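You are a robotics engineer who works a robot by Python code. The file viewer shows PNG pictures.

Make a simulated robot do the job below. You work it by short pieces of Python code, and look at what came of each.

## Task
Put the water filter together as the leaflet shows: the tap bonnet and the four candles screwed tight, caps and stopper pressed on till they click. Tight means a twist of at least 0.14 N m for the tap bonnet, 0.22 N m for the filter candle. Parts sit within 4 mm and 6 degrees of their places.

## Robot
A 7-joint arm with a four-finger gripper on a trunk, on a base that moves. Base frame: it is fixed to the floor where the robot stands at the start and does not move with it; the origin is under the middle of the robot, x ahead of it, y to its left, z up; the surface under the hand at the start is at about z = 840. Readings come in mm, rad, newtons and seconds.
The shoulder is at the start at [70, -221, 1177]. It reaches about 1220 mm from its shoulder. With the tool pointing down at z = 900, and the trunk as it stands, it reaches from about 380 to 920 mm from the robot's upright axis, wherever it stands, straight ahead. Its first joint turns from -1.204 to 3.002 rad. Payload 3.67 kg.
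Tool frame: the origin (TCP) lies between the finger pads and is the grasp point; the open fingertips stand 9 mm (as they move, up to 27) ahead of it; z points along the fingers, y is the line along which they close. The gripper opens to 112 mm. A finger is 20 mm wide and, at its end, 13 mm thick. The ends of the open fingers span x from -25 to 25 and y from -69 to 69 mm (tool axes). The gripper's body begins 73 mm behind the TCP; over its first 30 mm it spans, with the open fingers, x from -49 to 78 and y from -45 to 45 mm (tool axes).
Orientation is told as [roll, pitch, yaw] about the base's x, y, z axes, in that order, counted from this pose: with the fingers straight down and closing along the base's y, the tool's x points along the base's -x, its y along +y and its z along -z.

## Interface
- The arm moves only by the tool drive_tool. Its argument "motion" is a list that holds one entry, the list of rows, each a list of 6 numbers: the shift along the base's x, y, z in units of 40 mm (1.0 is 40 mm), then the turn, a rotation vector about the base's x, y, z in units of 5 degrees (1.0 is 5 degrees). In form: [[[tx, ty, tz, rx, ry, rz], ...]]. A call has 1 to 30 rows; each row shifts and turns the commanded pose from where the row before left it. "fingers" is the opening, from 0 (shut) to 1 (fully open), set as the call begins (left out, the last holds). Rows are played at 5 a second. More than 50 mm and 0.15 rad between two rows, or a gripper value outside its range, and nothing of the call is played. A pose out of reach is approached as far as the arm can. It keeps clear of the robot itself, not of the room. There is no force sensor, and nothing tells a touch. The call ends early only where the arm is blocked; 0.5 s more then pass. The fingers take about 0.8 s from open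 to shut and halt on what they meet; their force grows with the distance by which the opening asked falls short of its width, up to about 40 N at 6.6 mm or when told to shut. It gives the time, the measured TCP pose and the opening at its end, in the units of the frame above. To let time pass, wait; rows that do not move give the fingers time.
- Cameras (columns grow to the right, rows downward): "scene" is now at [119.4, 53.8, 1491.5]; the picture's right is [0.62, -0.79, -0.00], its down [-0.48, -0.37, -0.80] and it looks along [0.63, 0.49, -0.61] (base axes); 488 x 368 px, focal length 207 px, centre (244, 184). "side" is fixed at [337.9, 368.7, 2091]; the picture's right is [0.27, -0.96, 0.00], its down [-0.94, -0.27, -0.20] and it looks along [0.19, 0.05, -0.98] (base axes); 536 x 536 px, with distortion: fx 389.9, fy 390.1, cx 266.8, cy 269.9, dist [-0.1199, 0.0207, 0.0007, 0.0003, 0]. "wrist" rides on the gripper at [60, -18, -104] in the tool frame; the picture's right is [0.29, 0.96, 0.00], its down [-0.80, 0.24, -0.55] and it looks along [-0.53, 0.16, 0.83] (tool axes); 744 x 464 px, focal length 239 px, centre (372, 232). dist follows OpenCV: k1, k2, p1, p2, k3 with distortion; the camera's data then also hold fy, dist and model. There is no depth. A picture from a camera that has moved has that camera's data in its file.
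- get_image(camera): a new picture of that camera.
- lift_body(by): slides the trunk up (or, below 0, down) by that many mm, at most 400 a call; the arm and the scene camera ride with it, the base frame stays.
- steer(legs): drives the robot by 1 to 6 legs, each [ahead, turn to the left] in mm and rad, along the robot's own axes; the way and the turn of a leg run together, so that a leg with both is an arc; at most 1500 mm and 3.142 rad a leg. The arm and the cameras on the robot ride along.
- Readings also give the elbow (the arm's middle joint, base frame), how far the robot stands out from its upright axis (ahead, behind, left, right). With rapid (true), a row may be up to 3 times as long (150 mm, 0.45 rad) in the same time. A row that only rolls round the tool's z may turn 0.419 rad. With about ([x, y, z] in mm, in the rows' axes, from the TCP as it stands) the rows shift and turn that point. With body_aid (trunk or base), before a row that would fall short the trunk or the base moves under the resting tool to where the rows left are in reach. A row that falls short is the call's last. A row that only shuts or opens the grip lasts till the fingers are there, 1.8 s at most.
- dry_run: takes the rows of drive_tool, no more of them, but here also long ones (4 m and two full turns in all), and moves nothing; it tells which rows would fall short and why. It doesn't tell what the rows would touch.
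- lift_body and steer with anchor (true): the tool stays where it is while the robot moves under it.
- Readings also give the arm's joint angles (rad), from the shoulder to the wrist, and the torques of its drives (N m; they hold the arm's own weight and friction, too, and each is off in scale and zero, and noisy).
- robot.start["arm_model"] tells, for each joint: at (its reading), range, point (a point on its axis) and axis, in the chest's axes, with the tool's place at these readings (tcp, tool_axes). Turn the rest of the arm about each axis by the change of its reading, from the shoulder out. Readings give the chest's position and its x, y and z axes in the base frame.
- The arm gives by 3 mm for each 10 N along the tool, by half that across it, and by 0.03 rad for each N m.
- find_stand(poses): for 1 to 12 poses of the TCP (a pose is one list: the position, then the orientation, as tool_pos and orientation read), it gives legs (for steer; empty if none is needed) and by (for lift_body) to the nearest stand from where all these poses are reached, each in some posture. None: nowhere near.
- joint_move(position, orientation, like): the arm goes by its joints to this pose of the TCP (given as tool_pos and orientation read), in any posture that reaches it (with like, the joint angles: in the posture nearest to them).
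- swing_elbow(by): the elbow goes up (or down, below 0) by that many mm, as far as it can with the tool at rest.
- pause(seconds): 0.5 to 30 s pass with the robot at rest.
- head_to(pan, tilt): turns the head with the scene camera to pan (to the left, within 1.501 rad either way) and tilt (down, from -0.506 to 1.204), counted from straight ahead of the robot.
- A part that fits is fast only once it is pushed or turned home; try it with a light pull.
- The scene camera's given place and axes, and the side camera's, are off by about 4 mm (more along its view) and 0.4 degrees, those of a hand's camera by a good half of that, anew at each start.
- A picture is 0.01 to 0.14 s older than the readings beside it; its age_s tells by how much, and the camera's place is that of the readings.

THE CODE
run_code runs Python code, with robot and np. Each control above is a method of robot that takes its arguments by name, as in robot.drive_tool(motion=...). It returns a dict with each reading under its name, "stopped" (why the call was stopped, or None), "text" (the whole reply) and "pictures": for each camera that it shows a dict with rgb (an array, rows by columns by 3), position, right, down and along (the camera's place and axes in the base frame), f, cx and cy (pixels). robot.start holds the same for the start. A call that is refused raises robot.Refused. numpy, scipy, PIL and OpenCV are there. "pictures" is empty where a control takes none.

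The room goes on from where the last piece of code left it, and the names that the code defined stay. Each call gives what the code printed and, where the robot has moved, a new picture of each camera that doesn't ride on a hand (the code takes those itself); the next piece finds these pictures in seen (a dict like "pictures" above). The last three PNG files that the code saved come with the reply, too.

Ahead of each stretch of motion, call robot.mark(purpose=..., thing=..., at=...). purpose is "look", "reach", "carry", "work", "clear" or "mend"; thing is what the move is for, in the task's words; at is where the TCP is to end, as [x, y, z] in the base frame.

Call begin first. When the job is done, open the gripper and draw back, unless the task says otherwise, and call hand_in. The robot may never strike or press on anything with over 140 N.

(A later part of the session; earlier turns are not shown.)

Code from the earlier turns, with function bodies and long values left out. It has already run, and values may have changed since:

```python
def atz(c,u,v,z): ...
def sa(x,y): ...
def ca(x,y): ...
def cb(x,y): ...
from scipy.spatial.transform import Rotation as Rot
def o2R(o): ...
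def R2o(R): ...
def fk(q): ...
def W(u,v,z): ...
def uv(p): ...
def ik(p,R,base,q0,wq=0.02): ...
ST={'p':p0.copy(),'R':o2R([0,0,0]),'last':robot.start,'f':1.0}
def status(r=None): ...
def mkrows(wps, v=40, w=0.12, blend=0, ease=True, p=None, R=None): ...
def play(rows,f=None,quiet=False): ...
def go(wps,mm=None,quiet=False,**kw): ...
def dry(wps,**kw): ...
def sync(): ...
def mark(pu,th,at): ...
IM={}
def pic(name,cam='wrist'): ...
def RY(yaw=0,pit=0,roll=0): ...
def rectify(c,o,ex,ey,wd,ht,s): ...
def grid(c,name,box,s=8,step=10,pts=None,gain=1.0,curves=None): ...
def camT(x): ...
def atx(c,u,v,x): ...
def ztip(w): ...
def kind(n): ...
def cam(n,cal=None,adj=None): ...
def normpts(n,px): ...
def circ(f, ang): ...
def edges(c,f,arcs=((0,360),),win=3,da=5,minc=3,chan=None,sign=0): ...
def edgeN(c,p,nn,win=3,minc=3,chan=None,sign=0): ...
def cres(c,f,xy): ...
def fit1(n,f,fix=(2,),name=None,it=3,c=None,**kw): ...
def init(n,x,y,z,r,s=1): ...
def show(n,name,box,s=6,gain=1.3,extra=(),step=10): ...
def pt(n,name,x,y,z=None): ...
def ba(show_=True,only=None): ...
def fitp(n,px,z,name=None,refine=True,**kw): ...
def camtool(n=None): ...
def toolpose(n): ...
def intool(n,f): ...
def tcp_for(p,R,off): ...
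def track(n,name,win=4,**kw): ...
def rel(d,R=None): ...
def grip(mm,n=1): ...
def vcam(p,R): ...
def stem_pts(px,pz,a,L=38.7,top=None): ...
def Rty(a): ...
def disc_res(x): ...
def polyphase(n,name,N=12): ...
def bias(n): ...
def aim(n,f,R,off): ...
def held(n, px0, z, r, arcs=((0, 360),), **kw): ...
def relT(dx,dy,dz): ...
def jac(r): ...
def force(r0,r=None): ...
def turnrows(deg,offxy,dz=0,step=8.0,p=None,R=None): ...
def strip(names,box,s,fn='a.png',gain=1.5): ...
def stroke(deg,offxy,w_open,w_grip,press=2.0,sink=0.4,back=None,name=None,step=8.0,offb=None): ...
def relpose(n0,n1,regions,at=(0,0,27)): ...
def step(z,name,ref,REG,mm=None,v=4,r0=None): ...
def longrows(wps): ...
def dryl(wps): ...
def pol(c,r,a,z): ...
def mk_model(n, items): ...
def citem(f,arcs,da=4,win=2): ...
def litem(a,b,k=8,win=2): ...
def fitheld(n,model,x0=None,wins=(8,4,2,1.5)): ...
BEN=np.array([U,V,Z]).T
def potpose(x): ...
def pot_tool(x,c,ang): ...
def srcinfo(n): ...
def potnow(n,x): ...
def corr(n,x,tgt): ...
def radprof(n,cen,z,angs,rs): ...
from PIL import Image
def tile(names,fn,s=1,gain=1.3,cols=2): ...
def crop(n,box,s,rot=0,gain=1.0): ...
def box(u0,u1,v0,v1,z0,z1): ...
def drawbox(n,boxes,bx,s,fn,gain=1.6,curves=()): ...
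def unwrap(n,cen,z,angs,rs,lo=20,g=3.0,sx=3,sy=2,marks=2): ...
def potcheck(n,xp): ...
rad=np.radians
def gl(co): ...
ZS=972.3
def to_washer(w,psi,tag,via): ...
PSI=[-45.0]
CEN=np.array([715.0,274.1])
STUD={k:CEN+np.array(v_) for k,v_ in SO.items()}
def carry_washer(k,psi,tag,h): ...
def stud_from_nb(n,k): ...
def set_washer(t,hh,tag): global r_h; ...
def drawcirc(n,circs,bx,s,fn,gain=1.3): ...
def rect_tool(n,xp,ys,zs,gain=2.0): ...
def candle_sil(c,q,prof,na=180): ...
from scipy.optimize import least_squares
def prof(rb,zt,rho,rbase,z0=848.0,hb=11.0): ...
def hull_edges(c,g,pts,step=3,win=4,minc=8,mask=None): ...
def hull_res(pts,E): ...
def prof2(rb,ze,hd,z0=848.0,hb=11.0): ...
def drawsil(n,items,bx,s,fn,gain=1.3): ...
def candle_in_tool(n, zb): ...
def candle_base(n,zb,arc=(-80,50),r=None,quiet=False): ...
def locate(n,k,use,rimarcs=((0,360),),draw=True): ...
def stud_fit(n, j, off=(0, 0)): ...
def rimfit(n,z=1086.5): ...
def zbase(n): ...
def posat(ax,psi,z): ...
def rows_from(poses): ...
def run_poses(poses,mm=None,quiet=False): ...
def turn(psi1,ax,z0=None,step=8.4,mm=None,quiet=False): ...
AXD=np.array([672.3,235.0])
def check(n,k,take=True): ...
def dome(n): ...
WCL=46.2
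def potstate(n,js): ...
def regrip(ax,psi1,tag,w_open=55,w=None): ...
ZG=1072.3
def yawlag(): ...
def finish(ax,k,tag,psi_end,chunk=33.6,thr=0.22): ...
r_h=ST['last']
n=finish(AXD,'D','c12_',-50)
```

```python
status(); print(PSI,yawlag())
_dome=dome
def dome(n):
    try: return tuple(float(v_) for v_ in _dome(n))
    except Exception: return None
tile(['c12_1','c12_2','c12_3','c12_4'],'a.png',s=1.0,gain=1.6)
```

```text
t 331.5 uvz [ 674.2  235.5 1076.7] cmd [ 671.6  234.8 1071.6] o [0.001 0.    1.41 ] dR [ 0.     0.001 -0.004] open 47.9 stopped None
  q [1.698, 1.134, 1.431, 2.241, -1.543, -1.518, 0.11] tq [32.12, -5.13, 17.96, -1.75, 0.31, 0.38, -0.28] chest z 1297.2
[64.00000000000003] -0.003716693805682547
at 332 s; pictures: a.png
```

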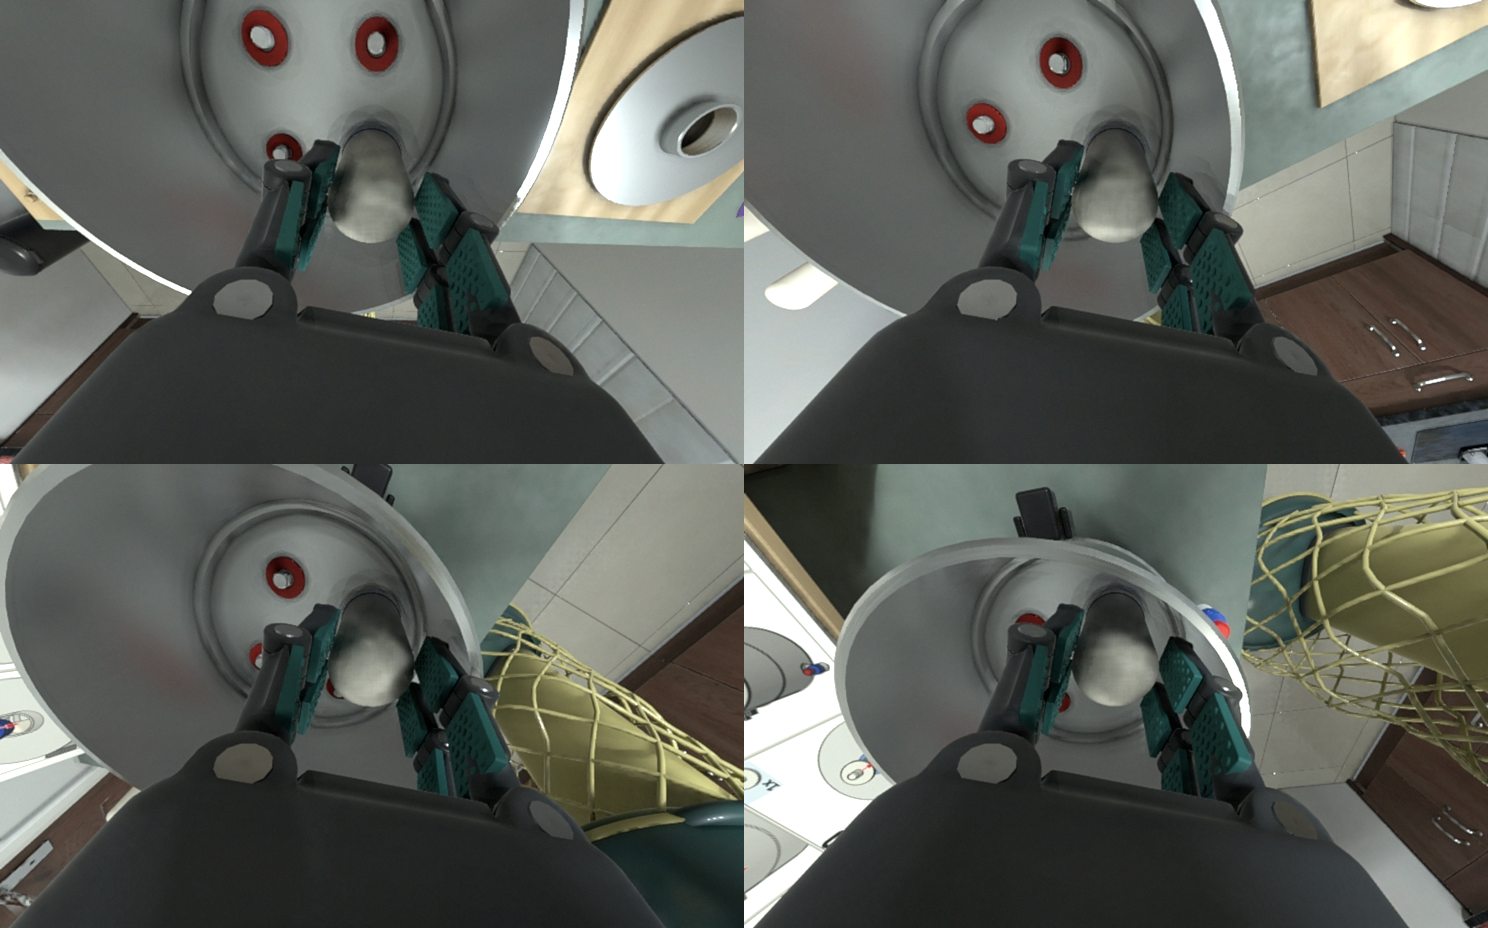

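```python
n=finish(AXD,'D','c13_',-50,chunk=38)
print(n); status()
grid(IM[n or 'c13_2'],'a.png',(0,0,744,464),s=1.5,step=50,gain=1.5)
```

```text
c13_0 psi 26 tq7 -0.2 lag -0.0055 open 47.9 dome None F [ 0.9 -3.7 -6.5]
c13_1 psi -12 tq7 0.07 lag -0.0003 open 47.9 dome (114.16, 962.53) F [ 0.6 -5.  -2.3]
c13_2 psi -50 tq7 -0.08 lag 0.0009 open 47.5 dome (111.21, 966.81) F [-2.5 -7.3  0.5]
None
t 335.7 uvz [ 674.1  236.2 1079.7] cmd [ 672.4  235.7 1071. ] o [-0.003 -0.009 -0.575] dR [-0.007 -0.006  0.001] open 47.5 stopped None
  q [1.737, 1.127, 1.398, 2.241, -1.534, -1.517, 2.101] tq [33.15, -8.86, 17.4, -2.6, -0.22, 1.39, -0.08] chest z 1292.3
at 336 s; pictures: scene, side, a.png
```

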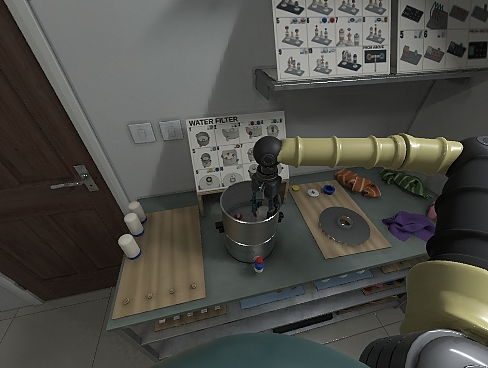

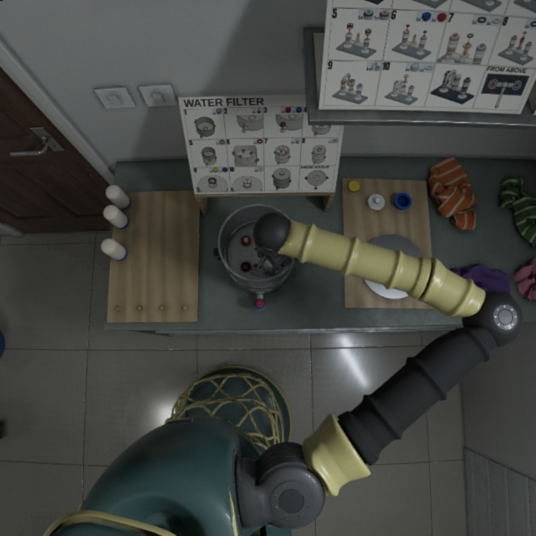

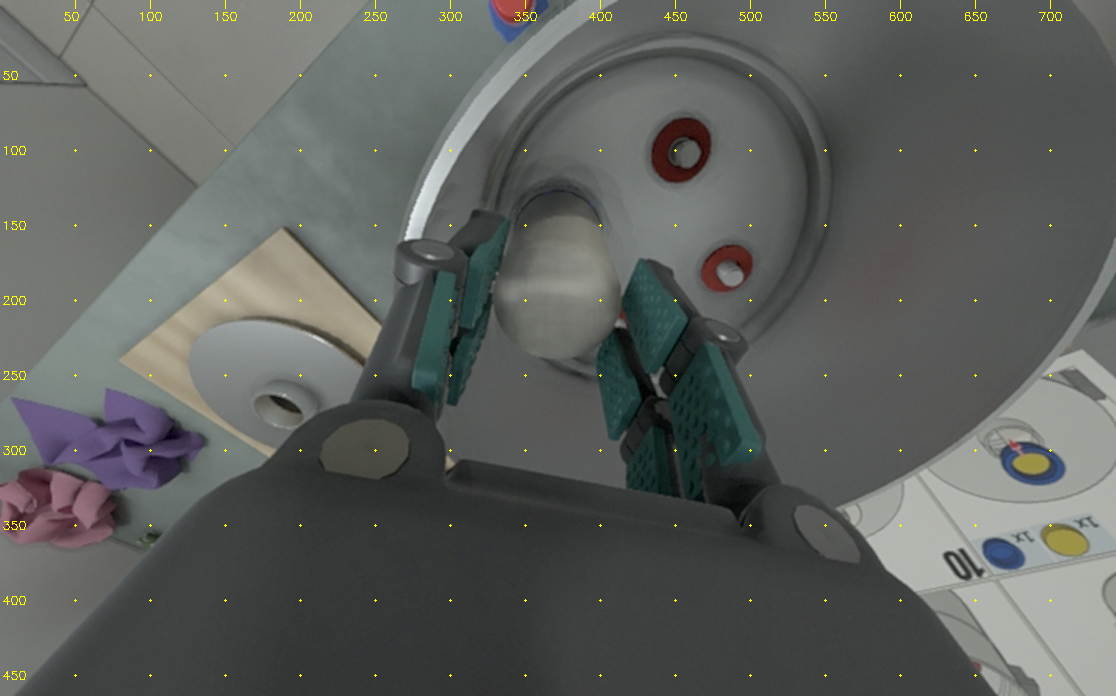

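```python
r=robot.pause(seconds=1.5); ST['last']=r; status()
pic('c14')
for n in ['c11o','c11g']+['c12_%d'%i for i in range(5)]+['c13_%d'%i for i in range(3)]+['c14']:
    print(n,(uv(IM[n]['tool_pos'])-uv(IM[n]['cmd_p'])).round(1),uv(IM[n]['tool_pos'])[2].round(1),IM[n]['opening'])
print(robot.dry_run(motion=[[[0,0,0,0,0,0]]])['text'])
T_=Image.new('RGB',(1500,1140))
for i,n in enumerate(['c10','c11g','c13_0','c13_1','c13_2','c14']): T_.paste(crop(n,(310,115,435,255),4,0,1.7),((i%3)*500,(i//3)*570))
T_.save('a.png')
```

```text
t 337.2 uvz [ 674.1  236.2 1079.7] cmd [ 672.4  235.7 1071. ] o [-0.003 -0.008 -0.578] dR [-0.007 -0.005 -0.002] open 47.5 stopped None
  q [1.737, 1.127, 1.398, 2.241, -1.534, -1.517, 2.105] tq [33.75, -7.56, 17.94, -2.19, -0.53, 1.69, 0.1] chest z 1292.3
c11o [2.7 0.5 5.8] 1078.1 55.1
c11g [2.7 0.7 5.9] 1078.2 47.9
c12_0 [2.9 0.8 5.9] 1078.1 47.9
c12_1 [3.  0.8 6.1] 1078.1 47.9
c12_2 [4.2 0.8 5.9] 1077.8 47.9
c12_3 [2.7 1.5 5. ] 1076.7 47.9
c12_4 [2.6 0.7 5.1] 1076.7 47.9
c13_0 [2.2 0.5 5.4] 1076.8 47.9
c13_1 [2.8 0.2 6. ] 1077.2 47.9
c13_2 [1.8 0.5 8.7] 1079.7 47.5
c14 [1.8 0.5 8.7] 1079.7 47.5
every row is in reach
at 337 s; pictures: scene, side, a.png
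```

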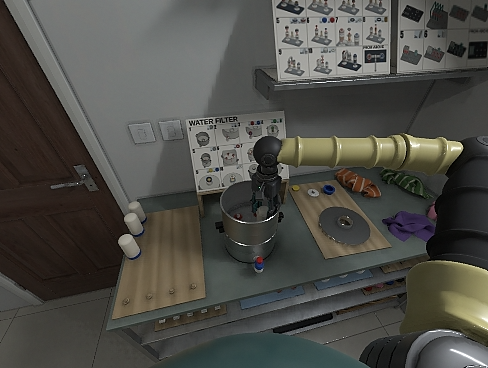

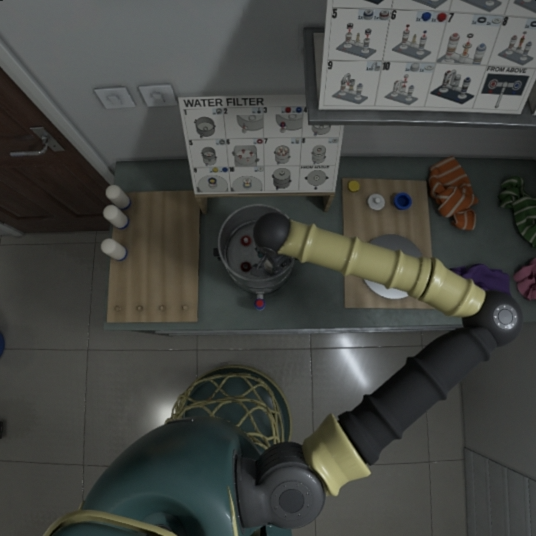

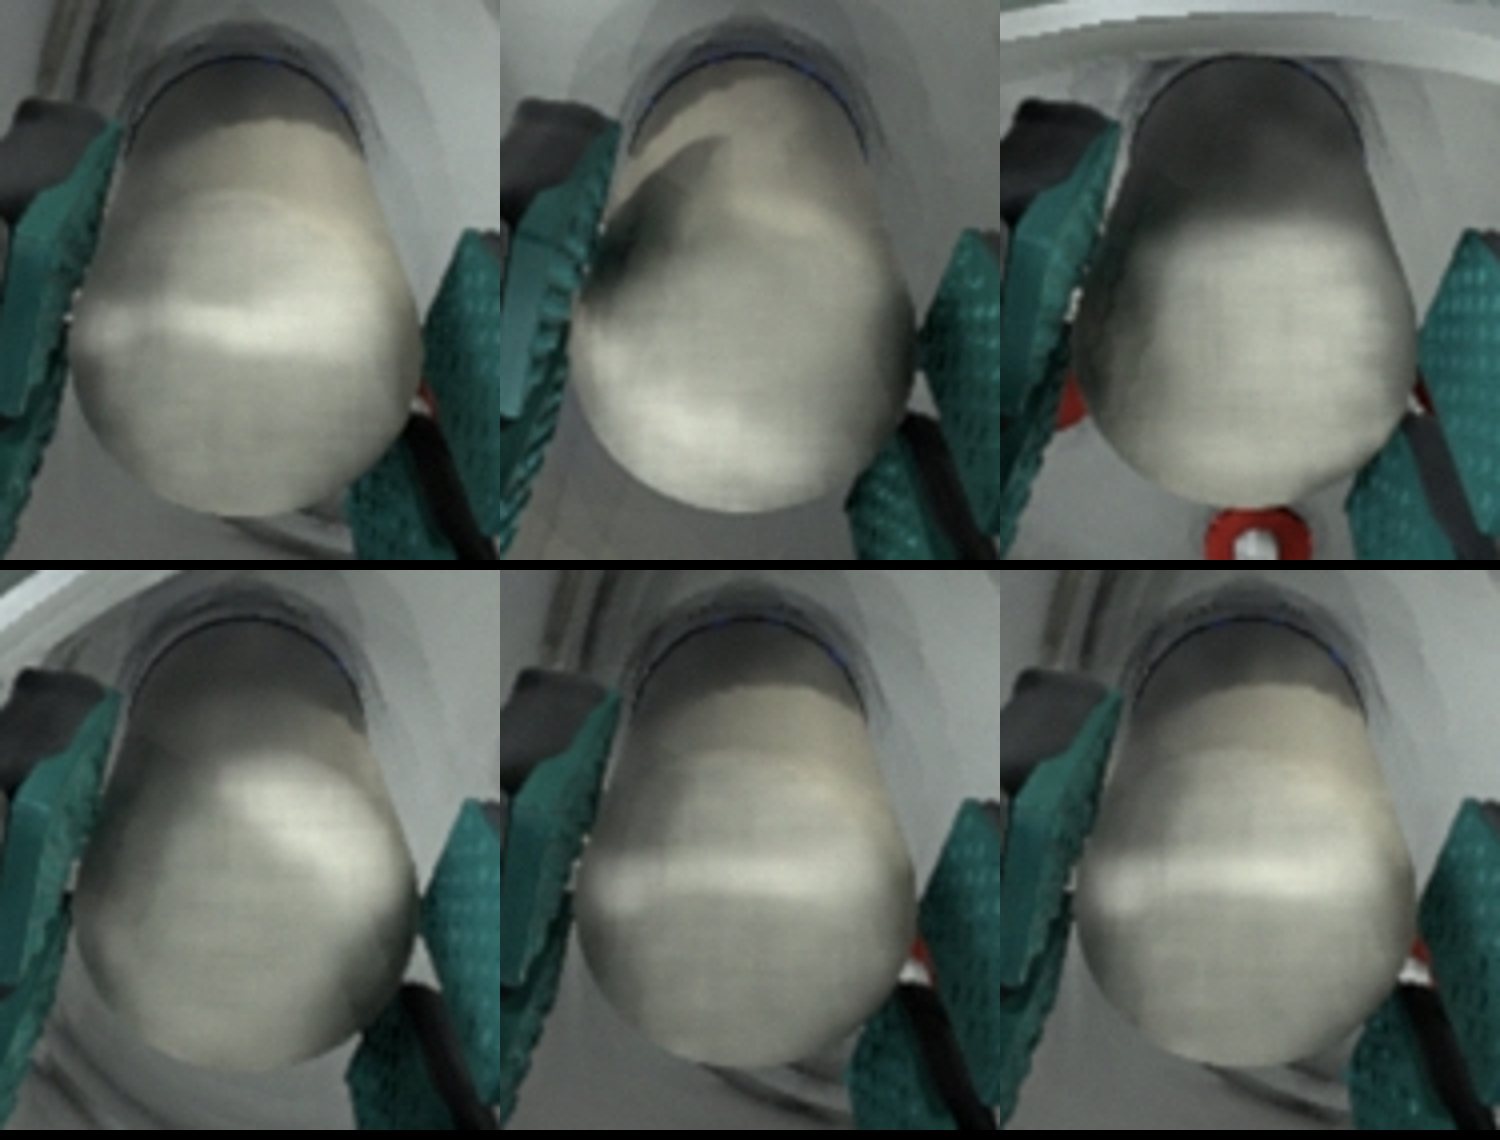

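```python
def zbias(): return uv(np.array(ST['last']['tool_pos']))[2]-ST['p'][2]
ZTRUE=1073.6
zb_=zbias()
play([[0.]*6],54/112,True); status(); zb_=zbias()
pe,Re=posat(AXD,-37,ZTRUE-zb_)
go([(pe,Re)],v=4,w=0.1); PSI[0]=-37
pic('c15o')
play([[0.]*6],44.2/112,True); status(); r_h=ST['last']; pic('c15g'); print(dome('c15g'))
PITCH=1.6
for i in range(2):
    turn(PSI[0]-9,AXD,step=4.5,quiet=True); r=ST['last']; pic(f'c16_{i}')
    print('psi',round(PSI[0]),'tq7',r['joint torques'][6],'lag',round(yawlag(),4),'open',r['opening'],'z',r['tool_pos'][2],dome(f'c16_{i}'),force(r_h))
potstate('c15g','AC'); potstate('c16_1','AC')
```

```text
t 338.9 uvz [ 676.4  236.5 1078.5] cmd [ 672.4  235.7 1071. ] o [ 0.004  0.    -0.578] dR [ 0.003 -0.002 -0.002] open 53.5 stopped None
  q [1.735, 1.129, 1.398, 2.238, -1.534, -1.506, 2.1] tq [30.84, -4.32, 16.24, -2.91, 0.12, 0.11, -0.18] chest z 1292.3
t 340.3 uvz [ 676.4  237.3 1074. ] cmd [ 672.2  235.7 1066.1] o [-0.002 -0.002 -0.35 ] dR [-0.003 -0.001 -0.001] open 53.5 stopped None
  q [1.74, 1.126, 1.381, 2.238, -1.538, -1.499, 1.873] tq [31.78, -5.32, 16.42, -1.5, 0.07, 0.08, -0.17] chest z 1292.3
t 340.8 uvz [ 673.7  236.3 1074. ] cmd [ 672.2  235.7 1066.1] o [-0.005 -0.004 -0.352] dR [-0.006 -0.002 -0.003] open 48.4 stopped None
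  q [1.742, 1.127, 1.381, 2.238, -1.538, -1.503, 1.873] tq [32.48, -9.08, 17.3, -0.92, 0.13, 1.56, -0.15] chest z 1292.3
(113.82, 959.28)
psi -46 tq7 0.51 lag 0.0201 open 47.9 z 1073.2 (112.84, 960.26) [-3.1  2.6  2.1]
psi -55 tq7 0.18 lag 0.0152 open 47.5 z 1073.1 (112.93, 959.86) [-5.1  4.6 -0. ]
c15g None [754.23 314.24 958.7   16.28] n 47 / 58 rms 0.36
c15g None [754.26 314.63 972.3    4.42] n 56 / 72 rms 0.3
c15g None [674.58 315.52 958.7   16.07] n 72 / 72 rms 0.26
c15g None [675.49 315.5  972.3    5.53] n 60 / 70 rms 0.35
pot angle -0.64
c16_1 None [753.9  314.25 958.7   16.11] n 61 / 70 rms 0.39
c16_1 None [754.75 313.76 972.3    5.47] n 53 / 64 rms 0.42
c16_1 None [674.55 315.62 958.7   16.01] n 71 / 72 rms 0.25
c16_1 None [675.36 316.16 972.3    5.33] n 61 / 72 rms 0.29
pot angle -1.73
at 342 s; pictures: scene, side
```

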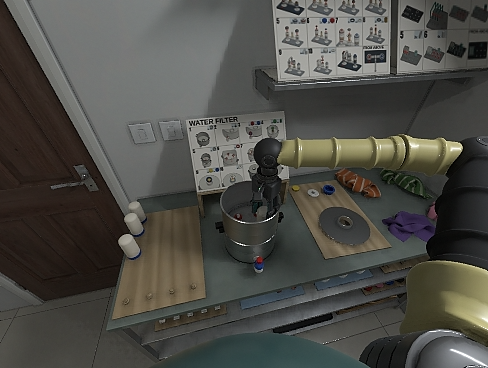

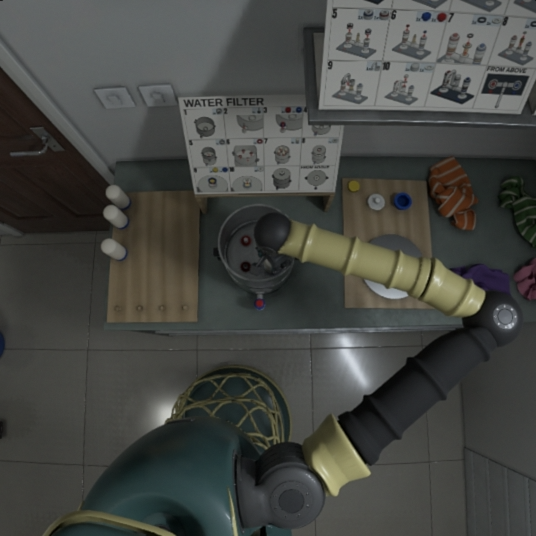

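```python
CA=[(651,734.3),(752.6,744.0),(863.5,745.5),(933.0,743.8)]
def to_candle(i,psi,tag):
    y0=PSI[0]; p0=ST['p'].copy(); q=uv(p0); R=RY(rad(psi))
    mark('clear','filter candle',p0+[0,0,60])
    play([[0.]*6],53/112,True)
    go([(np.array([p0[0],p0[1],1122.]),None)],v=25,quiet=True)
    ph=tcp_for(W(*CA[i],958),R,np.array([-0.8,-0.8,26+12]))-BEN@np.array([2.3,0.3,2.0])
    d=psi-y0; e=uv(ph)
    f1=0.3; f2=0.72
    wps=[(W(q[0]+(e[0]-q[0])*0.15,q[1]+(e[1]-q[1])*0.3,1150),RY(rad(y0+d*f1))),(W(q[0]+(e[0]-q[0])*0.65,q[1]+(e[1]-q[1])*0.68,1130),RY(rad(y0+d*f2))),(ph+[0,0,45],R),(ph,R)]
    dry(wps,blend=25,w=0.14)
    mark('reach','filter candle',ph-[0,0,36])
    go(wps,blend=25,w=0.14,mm=62); PSI[0]=psi
    pic(tag)
    c=cam(tag); g=IM[tag]['rgb'].astype(float); x=np.array(CA[i],float)
    for it in range(3):
        E=hull_edges(c,g,candle_sil(c,x,prof2(24.8,943.6,14.5)),win=6-2*it,minc=4,step=2,mask=lambda q:True)
        r_=least_squares(lambda x:hull_res(candle_sil(c,x,prof2(24.8,943.6,14.5)),E),x,loss='soft_l1',f_scale=0.2); x=r_.x
    print('candle',x.round(2),len(E),np.median(np.abs(r_.fun)).round(2),'elbow',uv(np.array(ST['last']['elbow'])).round(0))
    drawsil(tag,[(candle_sil(c,x,prof2(24.8,943.6,14.5),60),'red')],(280,90,470,260),6,'a.png',gain=1.5)
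    return x
xc=to_candle(1,90,'d0')
```

```text
22 every row is in reach
t 349.7 uvz [ 753.2  743.8 1001.2] cmd [749.5 742.9 994. ] o [-0.002 -0.005  1.864] dR [ 0.005 -0.    -0.004] open 62.2 stopped None
  q [1.555, 0.094, 1.426, 1.487, -1.576, -1.421, -0.051] tq [50.43, -0.37, 19.06, -1.09, 0.14, 0.0, -0.08] chest z 1307.0
candle [753.67 744.09] 113 0.17 elbow [ 690.  270. 1293.]
at 350 s; pictures: scene, side, a.png
```

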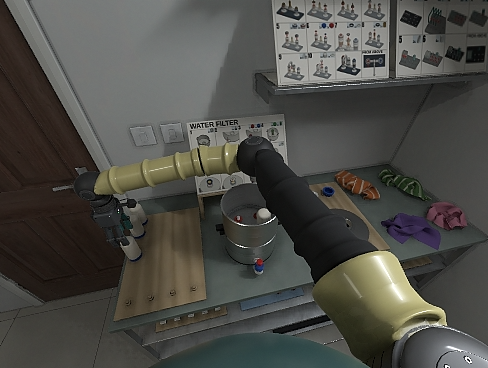

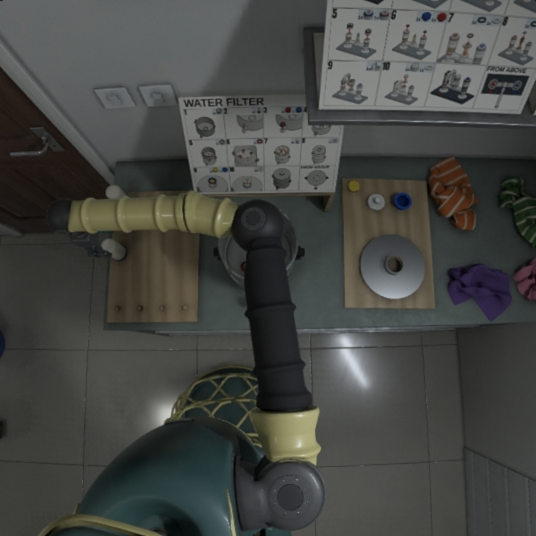

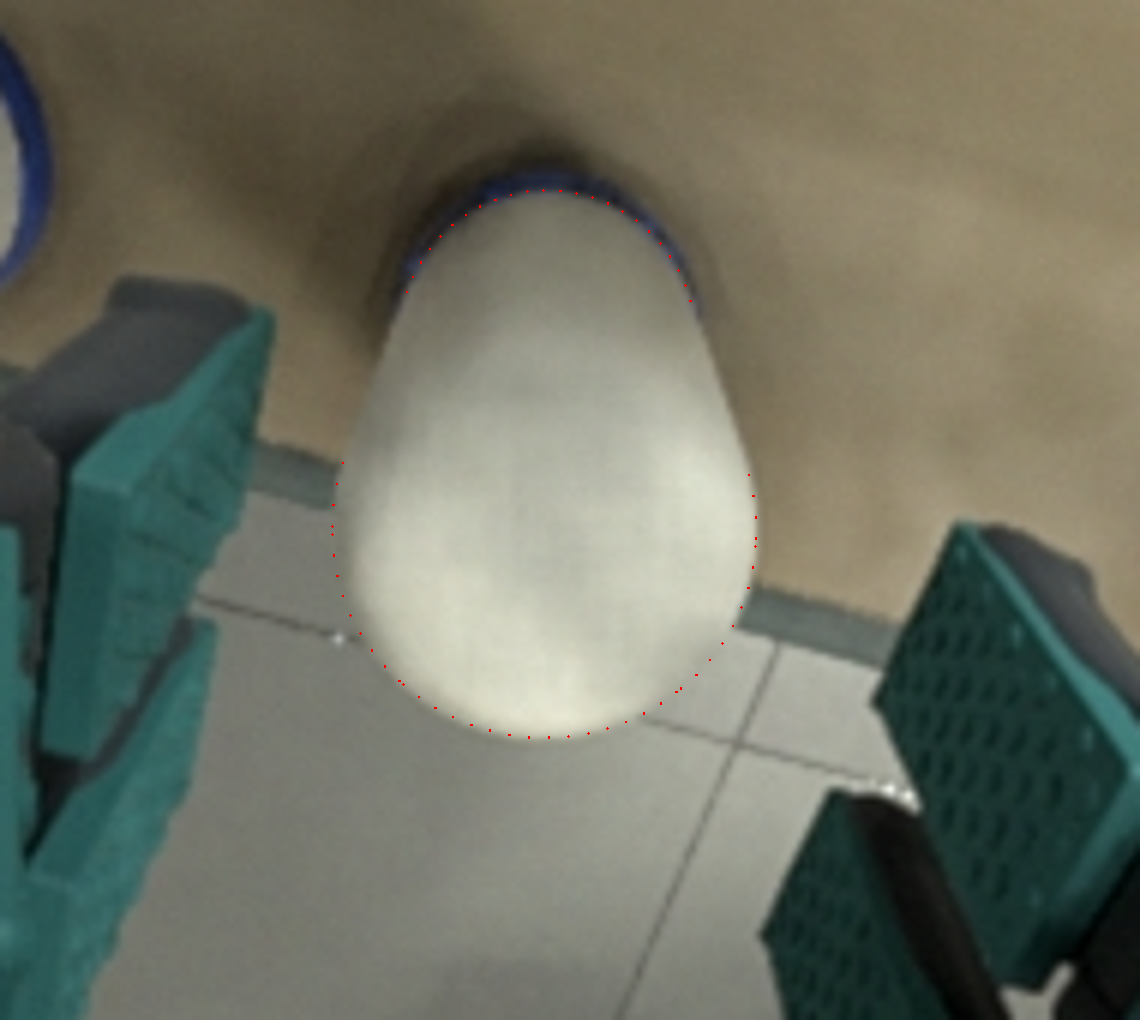

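```python
def take_candle(xc,n,tag):
    R=ST['R'].copy(); pg=aim(n,[xc[0],xc[1],848.0],R,np.array([-0.8,-0.8,111.0]))
    go([(pg,R)],v=14)
    pic(tag+'o'); play([[0.]*6],0.0,True); status(); pic(tag+'g')
    print(dome(tag+'o'),dome(tag+'g')); candle_base(tag+'g',111.3)
    strip([tag+'o',tag+'g'],(300,100,450,290),4,gain=1.6,fn='b.png')
take_candle(xc,'d0','d1')
```

```text
t 351.1 uvz [753.4 742.6 959.3] cmd [749.7 742.9 952.5] o [-0.002 -0.004  1.865] dR [ 0.004 -0.001 -0.003] open 62.2 stopped None
  q [1.513, 0.087, 1.391, 1.468, -1.611, -1.379, -0.056] tq [52.03, -1.5, 19.09, 0.16, 0.01, 0.24, -0.19] chest z 1309.2
t 352.1 uvz [753.2 742.5 959.3] cmd [749.7 742.9 952.5] o [ 0.002 -0.003  1.864] dR [ 0.002  0.003 -0.003] open 48.4 stopped None
  q [1.513, 0.087, 1.391, 1.466, -1.607, -1.379, -0.058] tq [51.77, -2.39, 18.17, -0.52, -0.14, 0.06, -0.1] chest z 1309.2
(109.8, 849.2) (109.94, 849.22)
d1g white edge [-1.84 -0.55 25.29] fixed r [-1.62 -0.61] 44
at 352 s; pictures: scene, side, b.png
```

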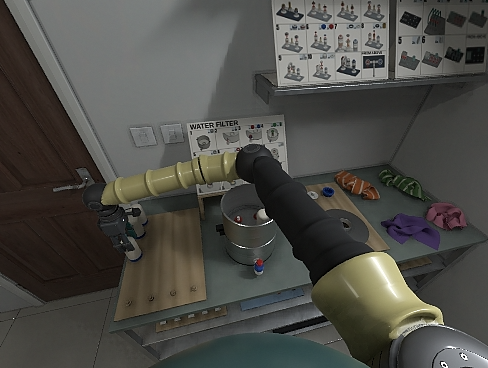

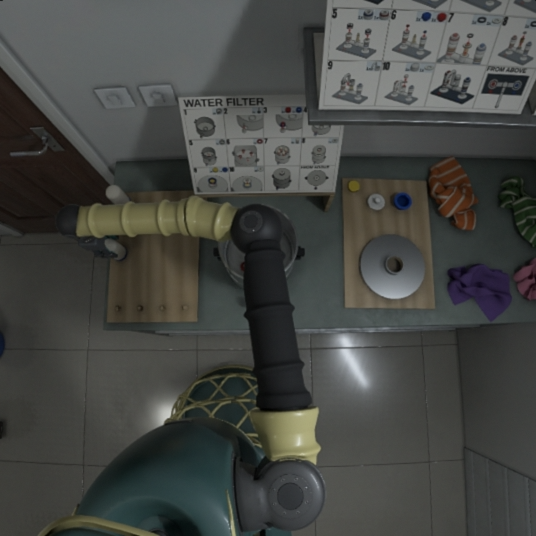

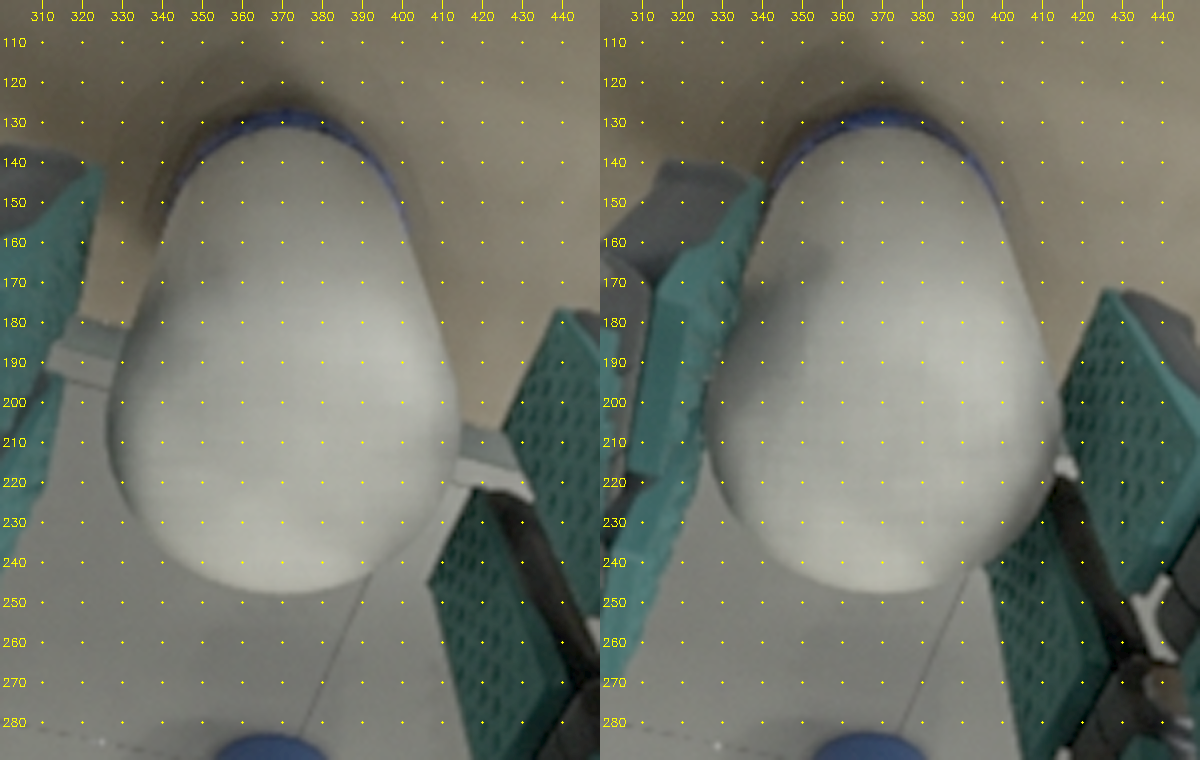

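```python
ST['p']=ST['p']+np.array([0,0,5.7])
def carry_candle(k,psi,tag,zb,off=(0,0)):
    R=RY(rad(psi)); y0=PSI[0]; d=psi-y0
    ph=tcp_for(W(*(STUD[k]+np.array(off)),ZS+7),R,np.array([-0.8,-0.8,zb]))-BEN@np.array([3.6,0.4,1.2])
    p0=ST['p'].copy(); q=uv(p0); e=uv(ph)
    wps=[(p0+[0,0,70],None),(W(q[0]+(e[0]-q[0])*0.15,q[1]-60,1150),RY(rad(y0+d*0.25))),(W(q[0]+(e[0]-q[0])*0.7,480,1228),RY(rad(y0+d*0.62))),(ph+[0,0,142],R),(ph+[0,0,90],R),(ph,R)]
    dry(wps,blend=25,w=0.14)
    mark('carry','filter candle',ph-[0,0,14])
    go([(p0+[0,0,12],None)],v=8,quiet=True)
    go(wps,blend=25,w=0.14); PSI[0]=psi
    pic(tag); candle_base(tag,zb); print(dome(tag))
zb=111.1
carry_candle('A',225,'d2',zb)
grid(IM['d2'],'a.png',(100,0,660,380),s=2.7,step=50,gain=1.6)
```

```text
25 every row is in reach
t 358.2 uvz [ 756.1  313.9 1091.9] cmd [ 752.5  313.7 1089.2] o [ 0.006 -0.003 -2.061] dR [-0.005 -0.004 -0.002] open 48.4 stopped None
  q [1.546, 0.916, 1.602, 2.028, -1.583, -1.593, -2.693] tq [40.82, 0.1, 18.64, -1.51, 0.06, 0.06, -0.2] chest z 1312.9
d2 white edge [-1.35 -0.73 24.63] fixed r [-1.88 -0.59] 44
(109.79, 981.56)
at 358 s; pictures: scene, side, a.png
```

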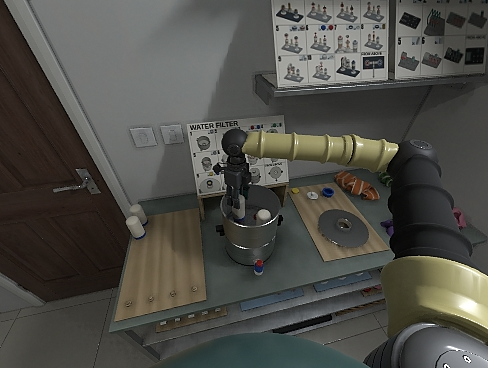

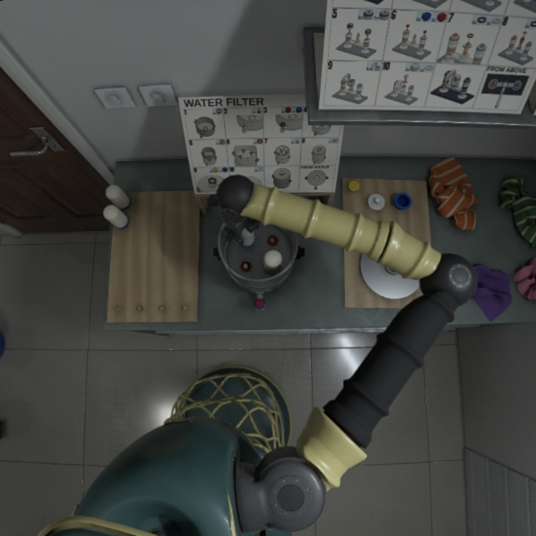

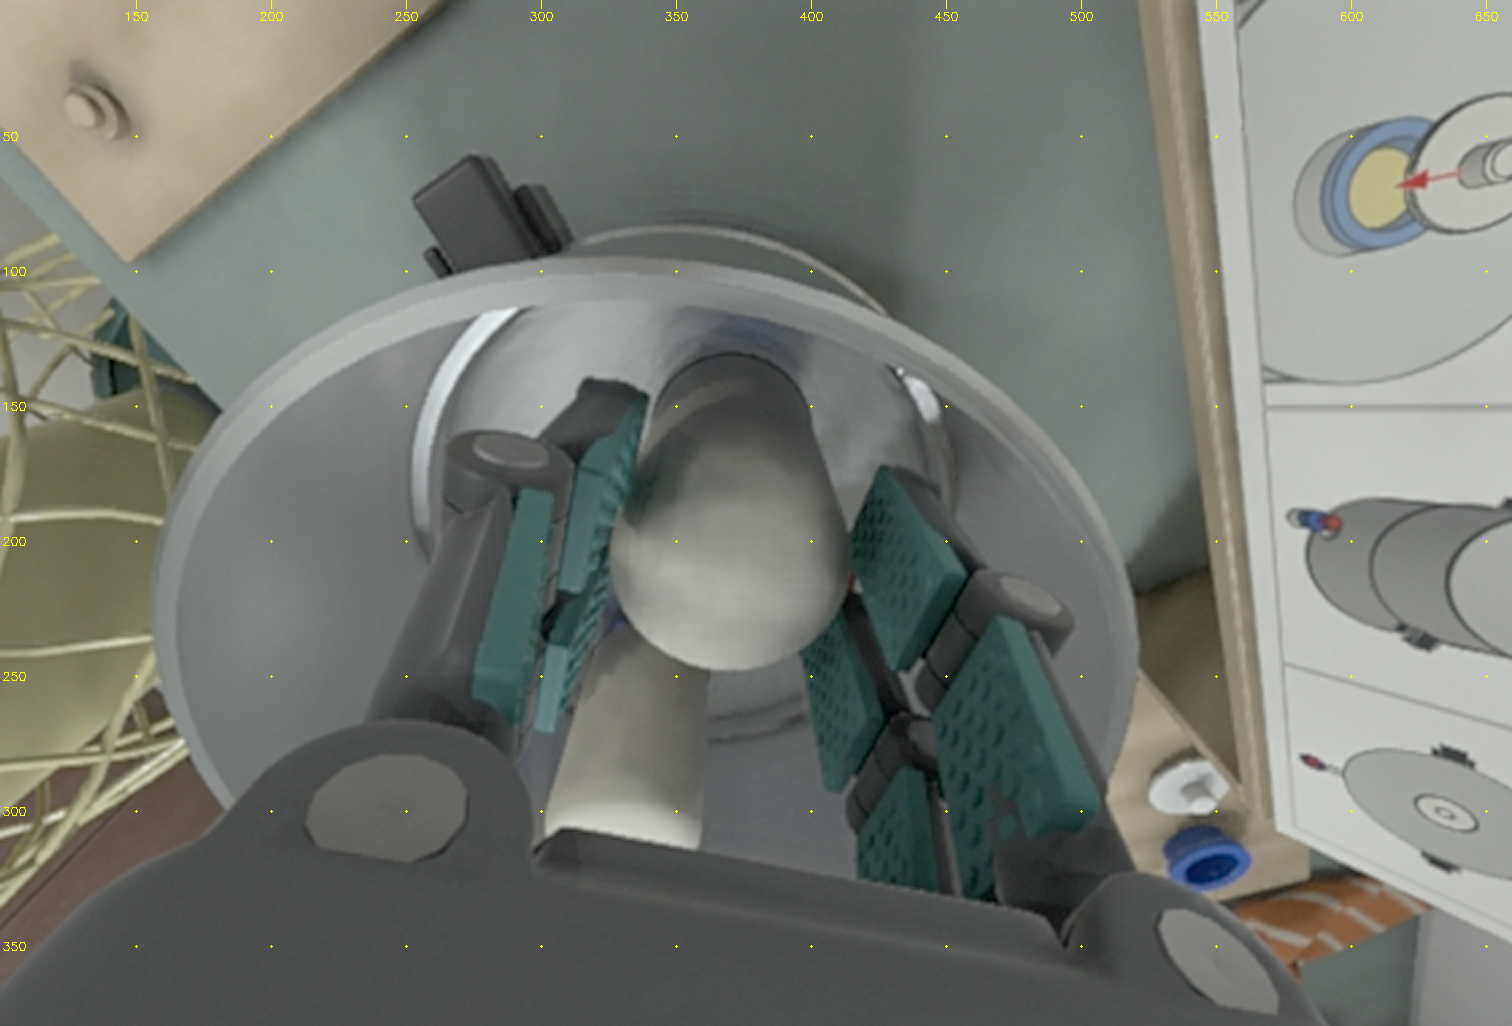

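```python
rim=fit1('d2',[*CEN,1086.5,103.3],win=4,fix=(2,),sign=1,da=3)
rim2=fit1('d2',[*CEN,1086.5,103.3],win=3,fix=(3,),sign=1,da=3)
low=fit1('d2',[*CEN,963.0,107.8],win=3,fix=(2,3),arcs=((20,78),),da=2,sign=-1)
a=drawcirc('d2',[(rim,'red'),(low,'lime')],(235,45,445,135),7,'a.png',1.8)
c=cam('d2')
for z in (978,982,986):
    P=np.array([uv(atz(c,*q,z)) for q in [(252.6,73.2),(275.2,56.6)]]); m=P.mean(0); print(z,P[:,:2].round(1).tolist(),np.linalg.norm(P[0]-P[1]).round(1),'ang',(np.degrees(np.arctan2(m[1]-rim[1],m[0]-rim[0]))-90).round(2),np.hypot(*(m[:2]-rim[:2])).round(1))
pT,RT=toolpose('d2'); print('tool',uv(pT).round(2),'axis',(BEN.T@RT[:,2]).round(4),'base',uv(pT+RT@np.array([-1.6,-0.65,zb])).round(2))
```

```text
d2 None [ 713.83  273.58 1086.5   104.13] n 58 / 64 rms 0.22
d2 None [ 714.4   274.34 1087.36  103.3 ] n 58 / 64 rms 0.22
d2 None [715.2  275.17 963.   107.8 ] n 28 / 29 rms 0.13
978 [[706.5, 409.7], [728.3, 409.5]] 21.8 ang -1.51 136.0
982 [[708.0, 408.9], [729.4, 408.7]] 21.4 ang -2.05 135.3
986 [[709.4, 408.2], [730.4, 408.0]] 21.0 ang -2.59 134.6
tool [ 755.86  312.93 1091.35] axis [ 0.0018 -0.0062 -1.    ] base [754.47 311.57 980.25]
at 358 s; pictures: a.png
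```

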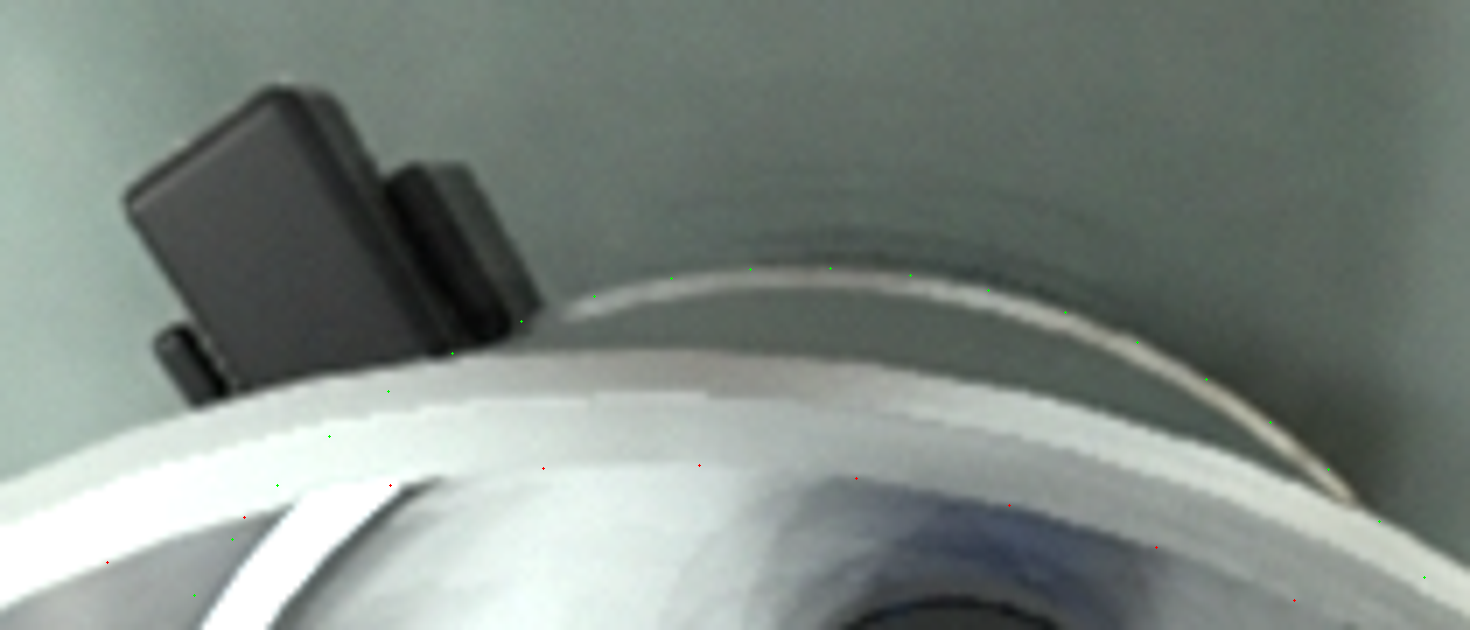

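```python
def insert(du,dv,zbase_now,tag):
    global r_h
    r_h=ST['last']; z0=r_h['tool_pos'][2]
    p1=ST['p']+BEN@np.array([du,dv,-4.0])
    d1=zbase_now-969.0
    go([(p1,None),(p1+[0,0,-(d1-4)],None)],v=4)
    F=force(r_h); lag=ST['last']['tool_pos'][2]-(z0-d1); pic(tag+'a'); print('F',F,'short',round(lag,1),dome(tag+'a'))
    if F[2]>6 or lag>2.2: print('touch'); return False
    go([rel((0,0,-5.0))],v=4)
    F=force(r_h); lag=ST['last']['tool_pos'][2]-(z0-d1-5); pic(tag+'b'); print('F',F,'short',round(lag,1),dome(tag+'b'))
    candle_base(tag+'b',zb)
    return True
ok=insert(1.2,2.2,980.25,'d3')
strip(['d2','d3a']+(['d3b'] if ok else []),(320,100,420,260),5,gain=2)
```

```text
t 359.6 uvz [ 757.3  316.4 1080.5] cmd [ 753.7  315.9 1078. ] o [ 0.006 -0.003 -2.059] dR [-0.005 -0.004  0.   ] open 48.4 stopped None
  q [1.539, 0.911, 1.588, 2.025, -1.595, -1.58, -2.691] tq [41.08, -0.38, 19.32, -1.58, 0.2, 0.27, -0.02] chest z 1312.9
F [ 0.  -1.  -0.9] short -0.2 (109.75, 969.7)
t 360.1 uvz [ 757.5  315.5 1077.1] cmd [ 753.7  315.9 1073. ] o [ 0.004 -0.003 -2.061] dR [-0.005 -0.002 -0.002] open 48.4 stopped None
  q [1.522, 0.911, 1.604, 2.023, -1.6, -1.585, -2.693] tq [36.37, -0.53, 16.02, 0.16, 0.27, 0.43, -0.33] chest z 1312.5
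F [ 1.2 -1.9  6. ] short 1.4 (109.75, 967.04)
d3b white edge [-1.21 -0.51 24.79] fixed r [-1.53 -0.37] 44
at 360 s; pictures: scene, side, a.png
```

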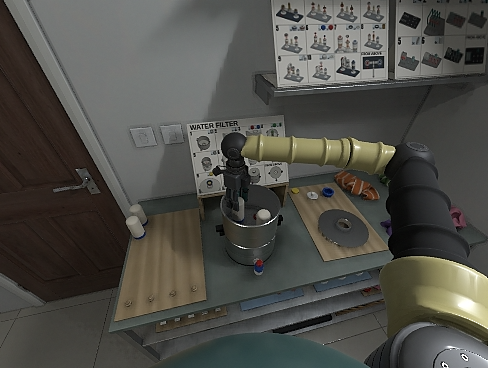

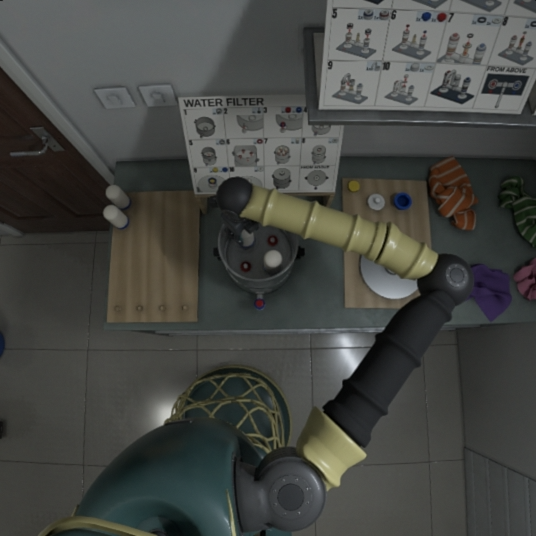

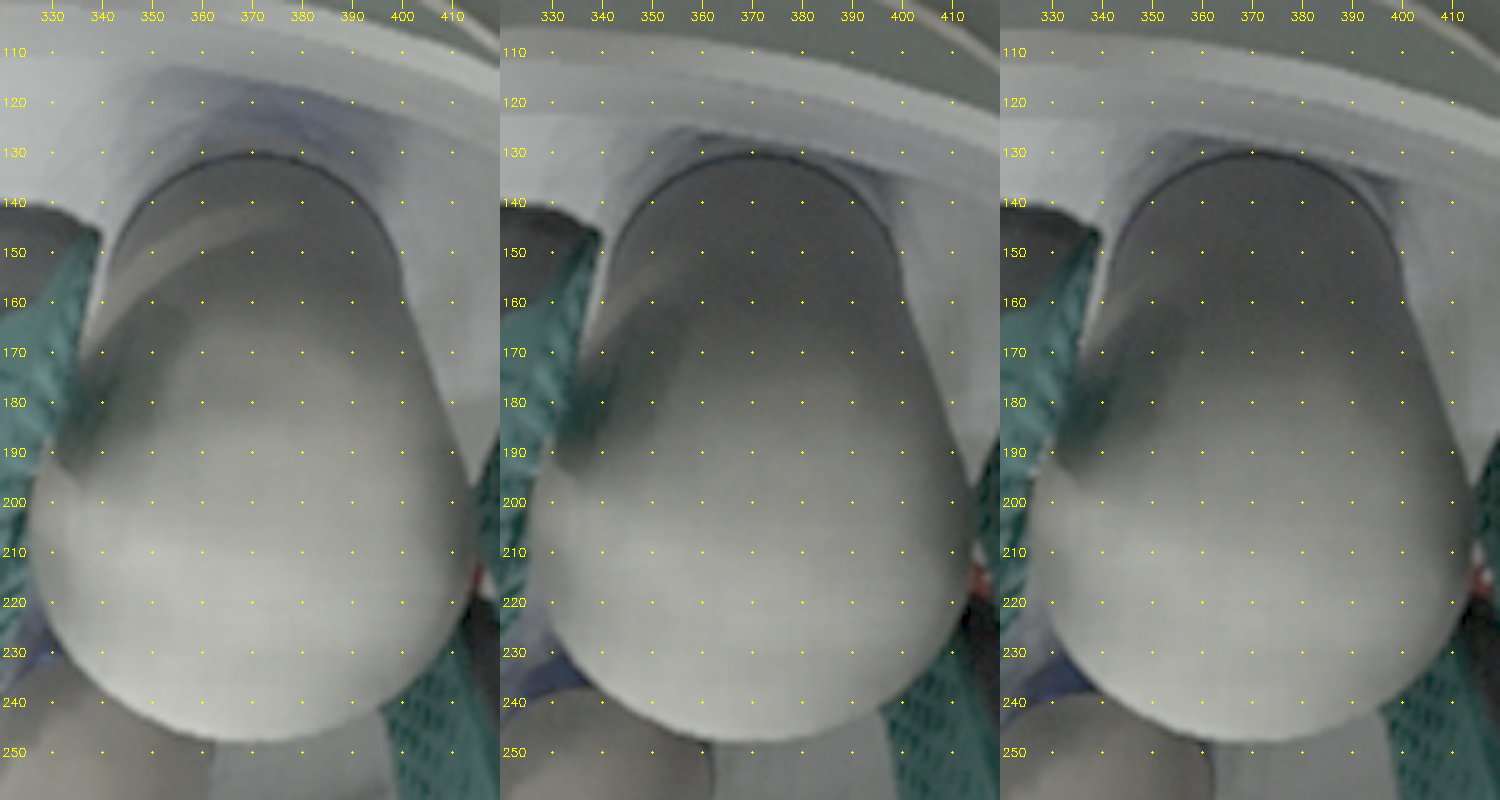

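```python
WCL=44.2; ZTRUE=1073.6
def turn(psi1,ax,press=0.0,step=8.4,mm=None,quiet=False):
    y0=PSI[0]; n=max(1,int(np.ceil(abs(psi1-y0)/step))); z0=ST['p'][2]-press
    poses=[posat(ax,y0+(psi1-y0)*i/n,z0+np.round(PITCH*(psi1-y0)*i/n/360/0.4)*0.4) for i in range(1,n+1)]
    run_poses(poses,mm,quiet); PSI[0]=psi1
def regrip(ax,psi1,tag,w_open=55):
    y0=PSI[0]; p0=ST['p'].copy(); R0_=ST['R']
    play([[0.]*6],w_open/112,True)
    b=zbias(); zt=1119.5-b; zg=ZTRUE-b
    poses=[(np.array([p0[0],p0[1],p0[2]+(zt-p0[2])*s]),R0_) for s in (0.35,0.8,1.0)]
    pt_=poses[-1][0]
    d=psi1-y0; n=int(np.ceil((d-24)/23.5))
    angs=[y0+12]+[y0+12+(d-24)*i/n for i in range(1,n+1)]+[psi1]
    poses+=[(pt_,RY(rad(a))) for a in angs]
    pe,Re=posat(ax,psi1,zg)
    poses+=[(np.array([pe[0],pe[1],zt+(zg-zt)*s]),Re) for s in (0.25,0.6,0.87,1.0)]
    run_poses(poses,quiet=True); PSI[0]=psi1
    pic(tag+'o'); po=uv(np.array(ST['last']['tool_pos']))
    play([[0.]*6],WCL/112,True)
    pic(tag+'g'); pg=uv(np.array(ST['last']['tool_pos']))
    print('regrip: bias',round(b,1),'open at',po.round(1),'gripped at',pg.round(1),'w',ST['last']['opening'],dome(tag+'g'),'cand',candle_base(tag+'o',113.5,quiet=True).round(1))
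def rep(n):
    pic(n); r=ST['last']
    print(n,'psi',round(PSI[0]),'tq7',r['joint torques'][6],'lag',round(yawlag(),4),'w',r['opening'],'at',uv(np.array(r['tool_pos'])).round(1),'bias',(uv(np.array(r['tool_pos']))-uv(ST['p'])).round(1),dome(n),'F',force(r_h),'q3',r['joint angles'][2],'chest',r['chest position'][2])
    return r['joint torques'][6],yawlag()
PITCH=1.7
AXA=np.array([752.0,314.1])
mark('work','filter candle',ST['p'])
OFFG=np.array([-1.2,-0.5,0]); turn(-54,AXA,quiet=True); rep('d4')
OFFG=np.array([-0.5,-0.5,0]); regrip(AXA,221,'d5'); r_h=ST['last']
T_=Image.new('RGB',(1500,950)); T_.paste(crop('d5o',(300,100,450,290),5,0,1.6),(0,0)); T_.paste(crop('d5g',(300,100,450,290),5,0,1.6),(750,0)); T_.resize((900,570)).save('a.png')
```

```text
d4 psi -54 tq7 -0.07 lag -0.0012 w 48.4 at [ 755.8  315.1 1076.8] bias [ 4.1 -0.3  5. ] (109.98, 965.72) F [1.2 0.5 3.9] q3 1.649 chest 1311.3
regrip: bias 2.8 open at [ 755.   313.6 1072.7] gripped at [ 754.7  313.7 1072.1] w 48.4 (108.65, 962.41) cand [ 0.7 -0.4]
at 374 s; pictures: scene, side, a.png
```

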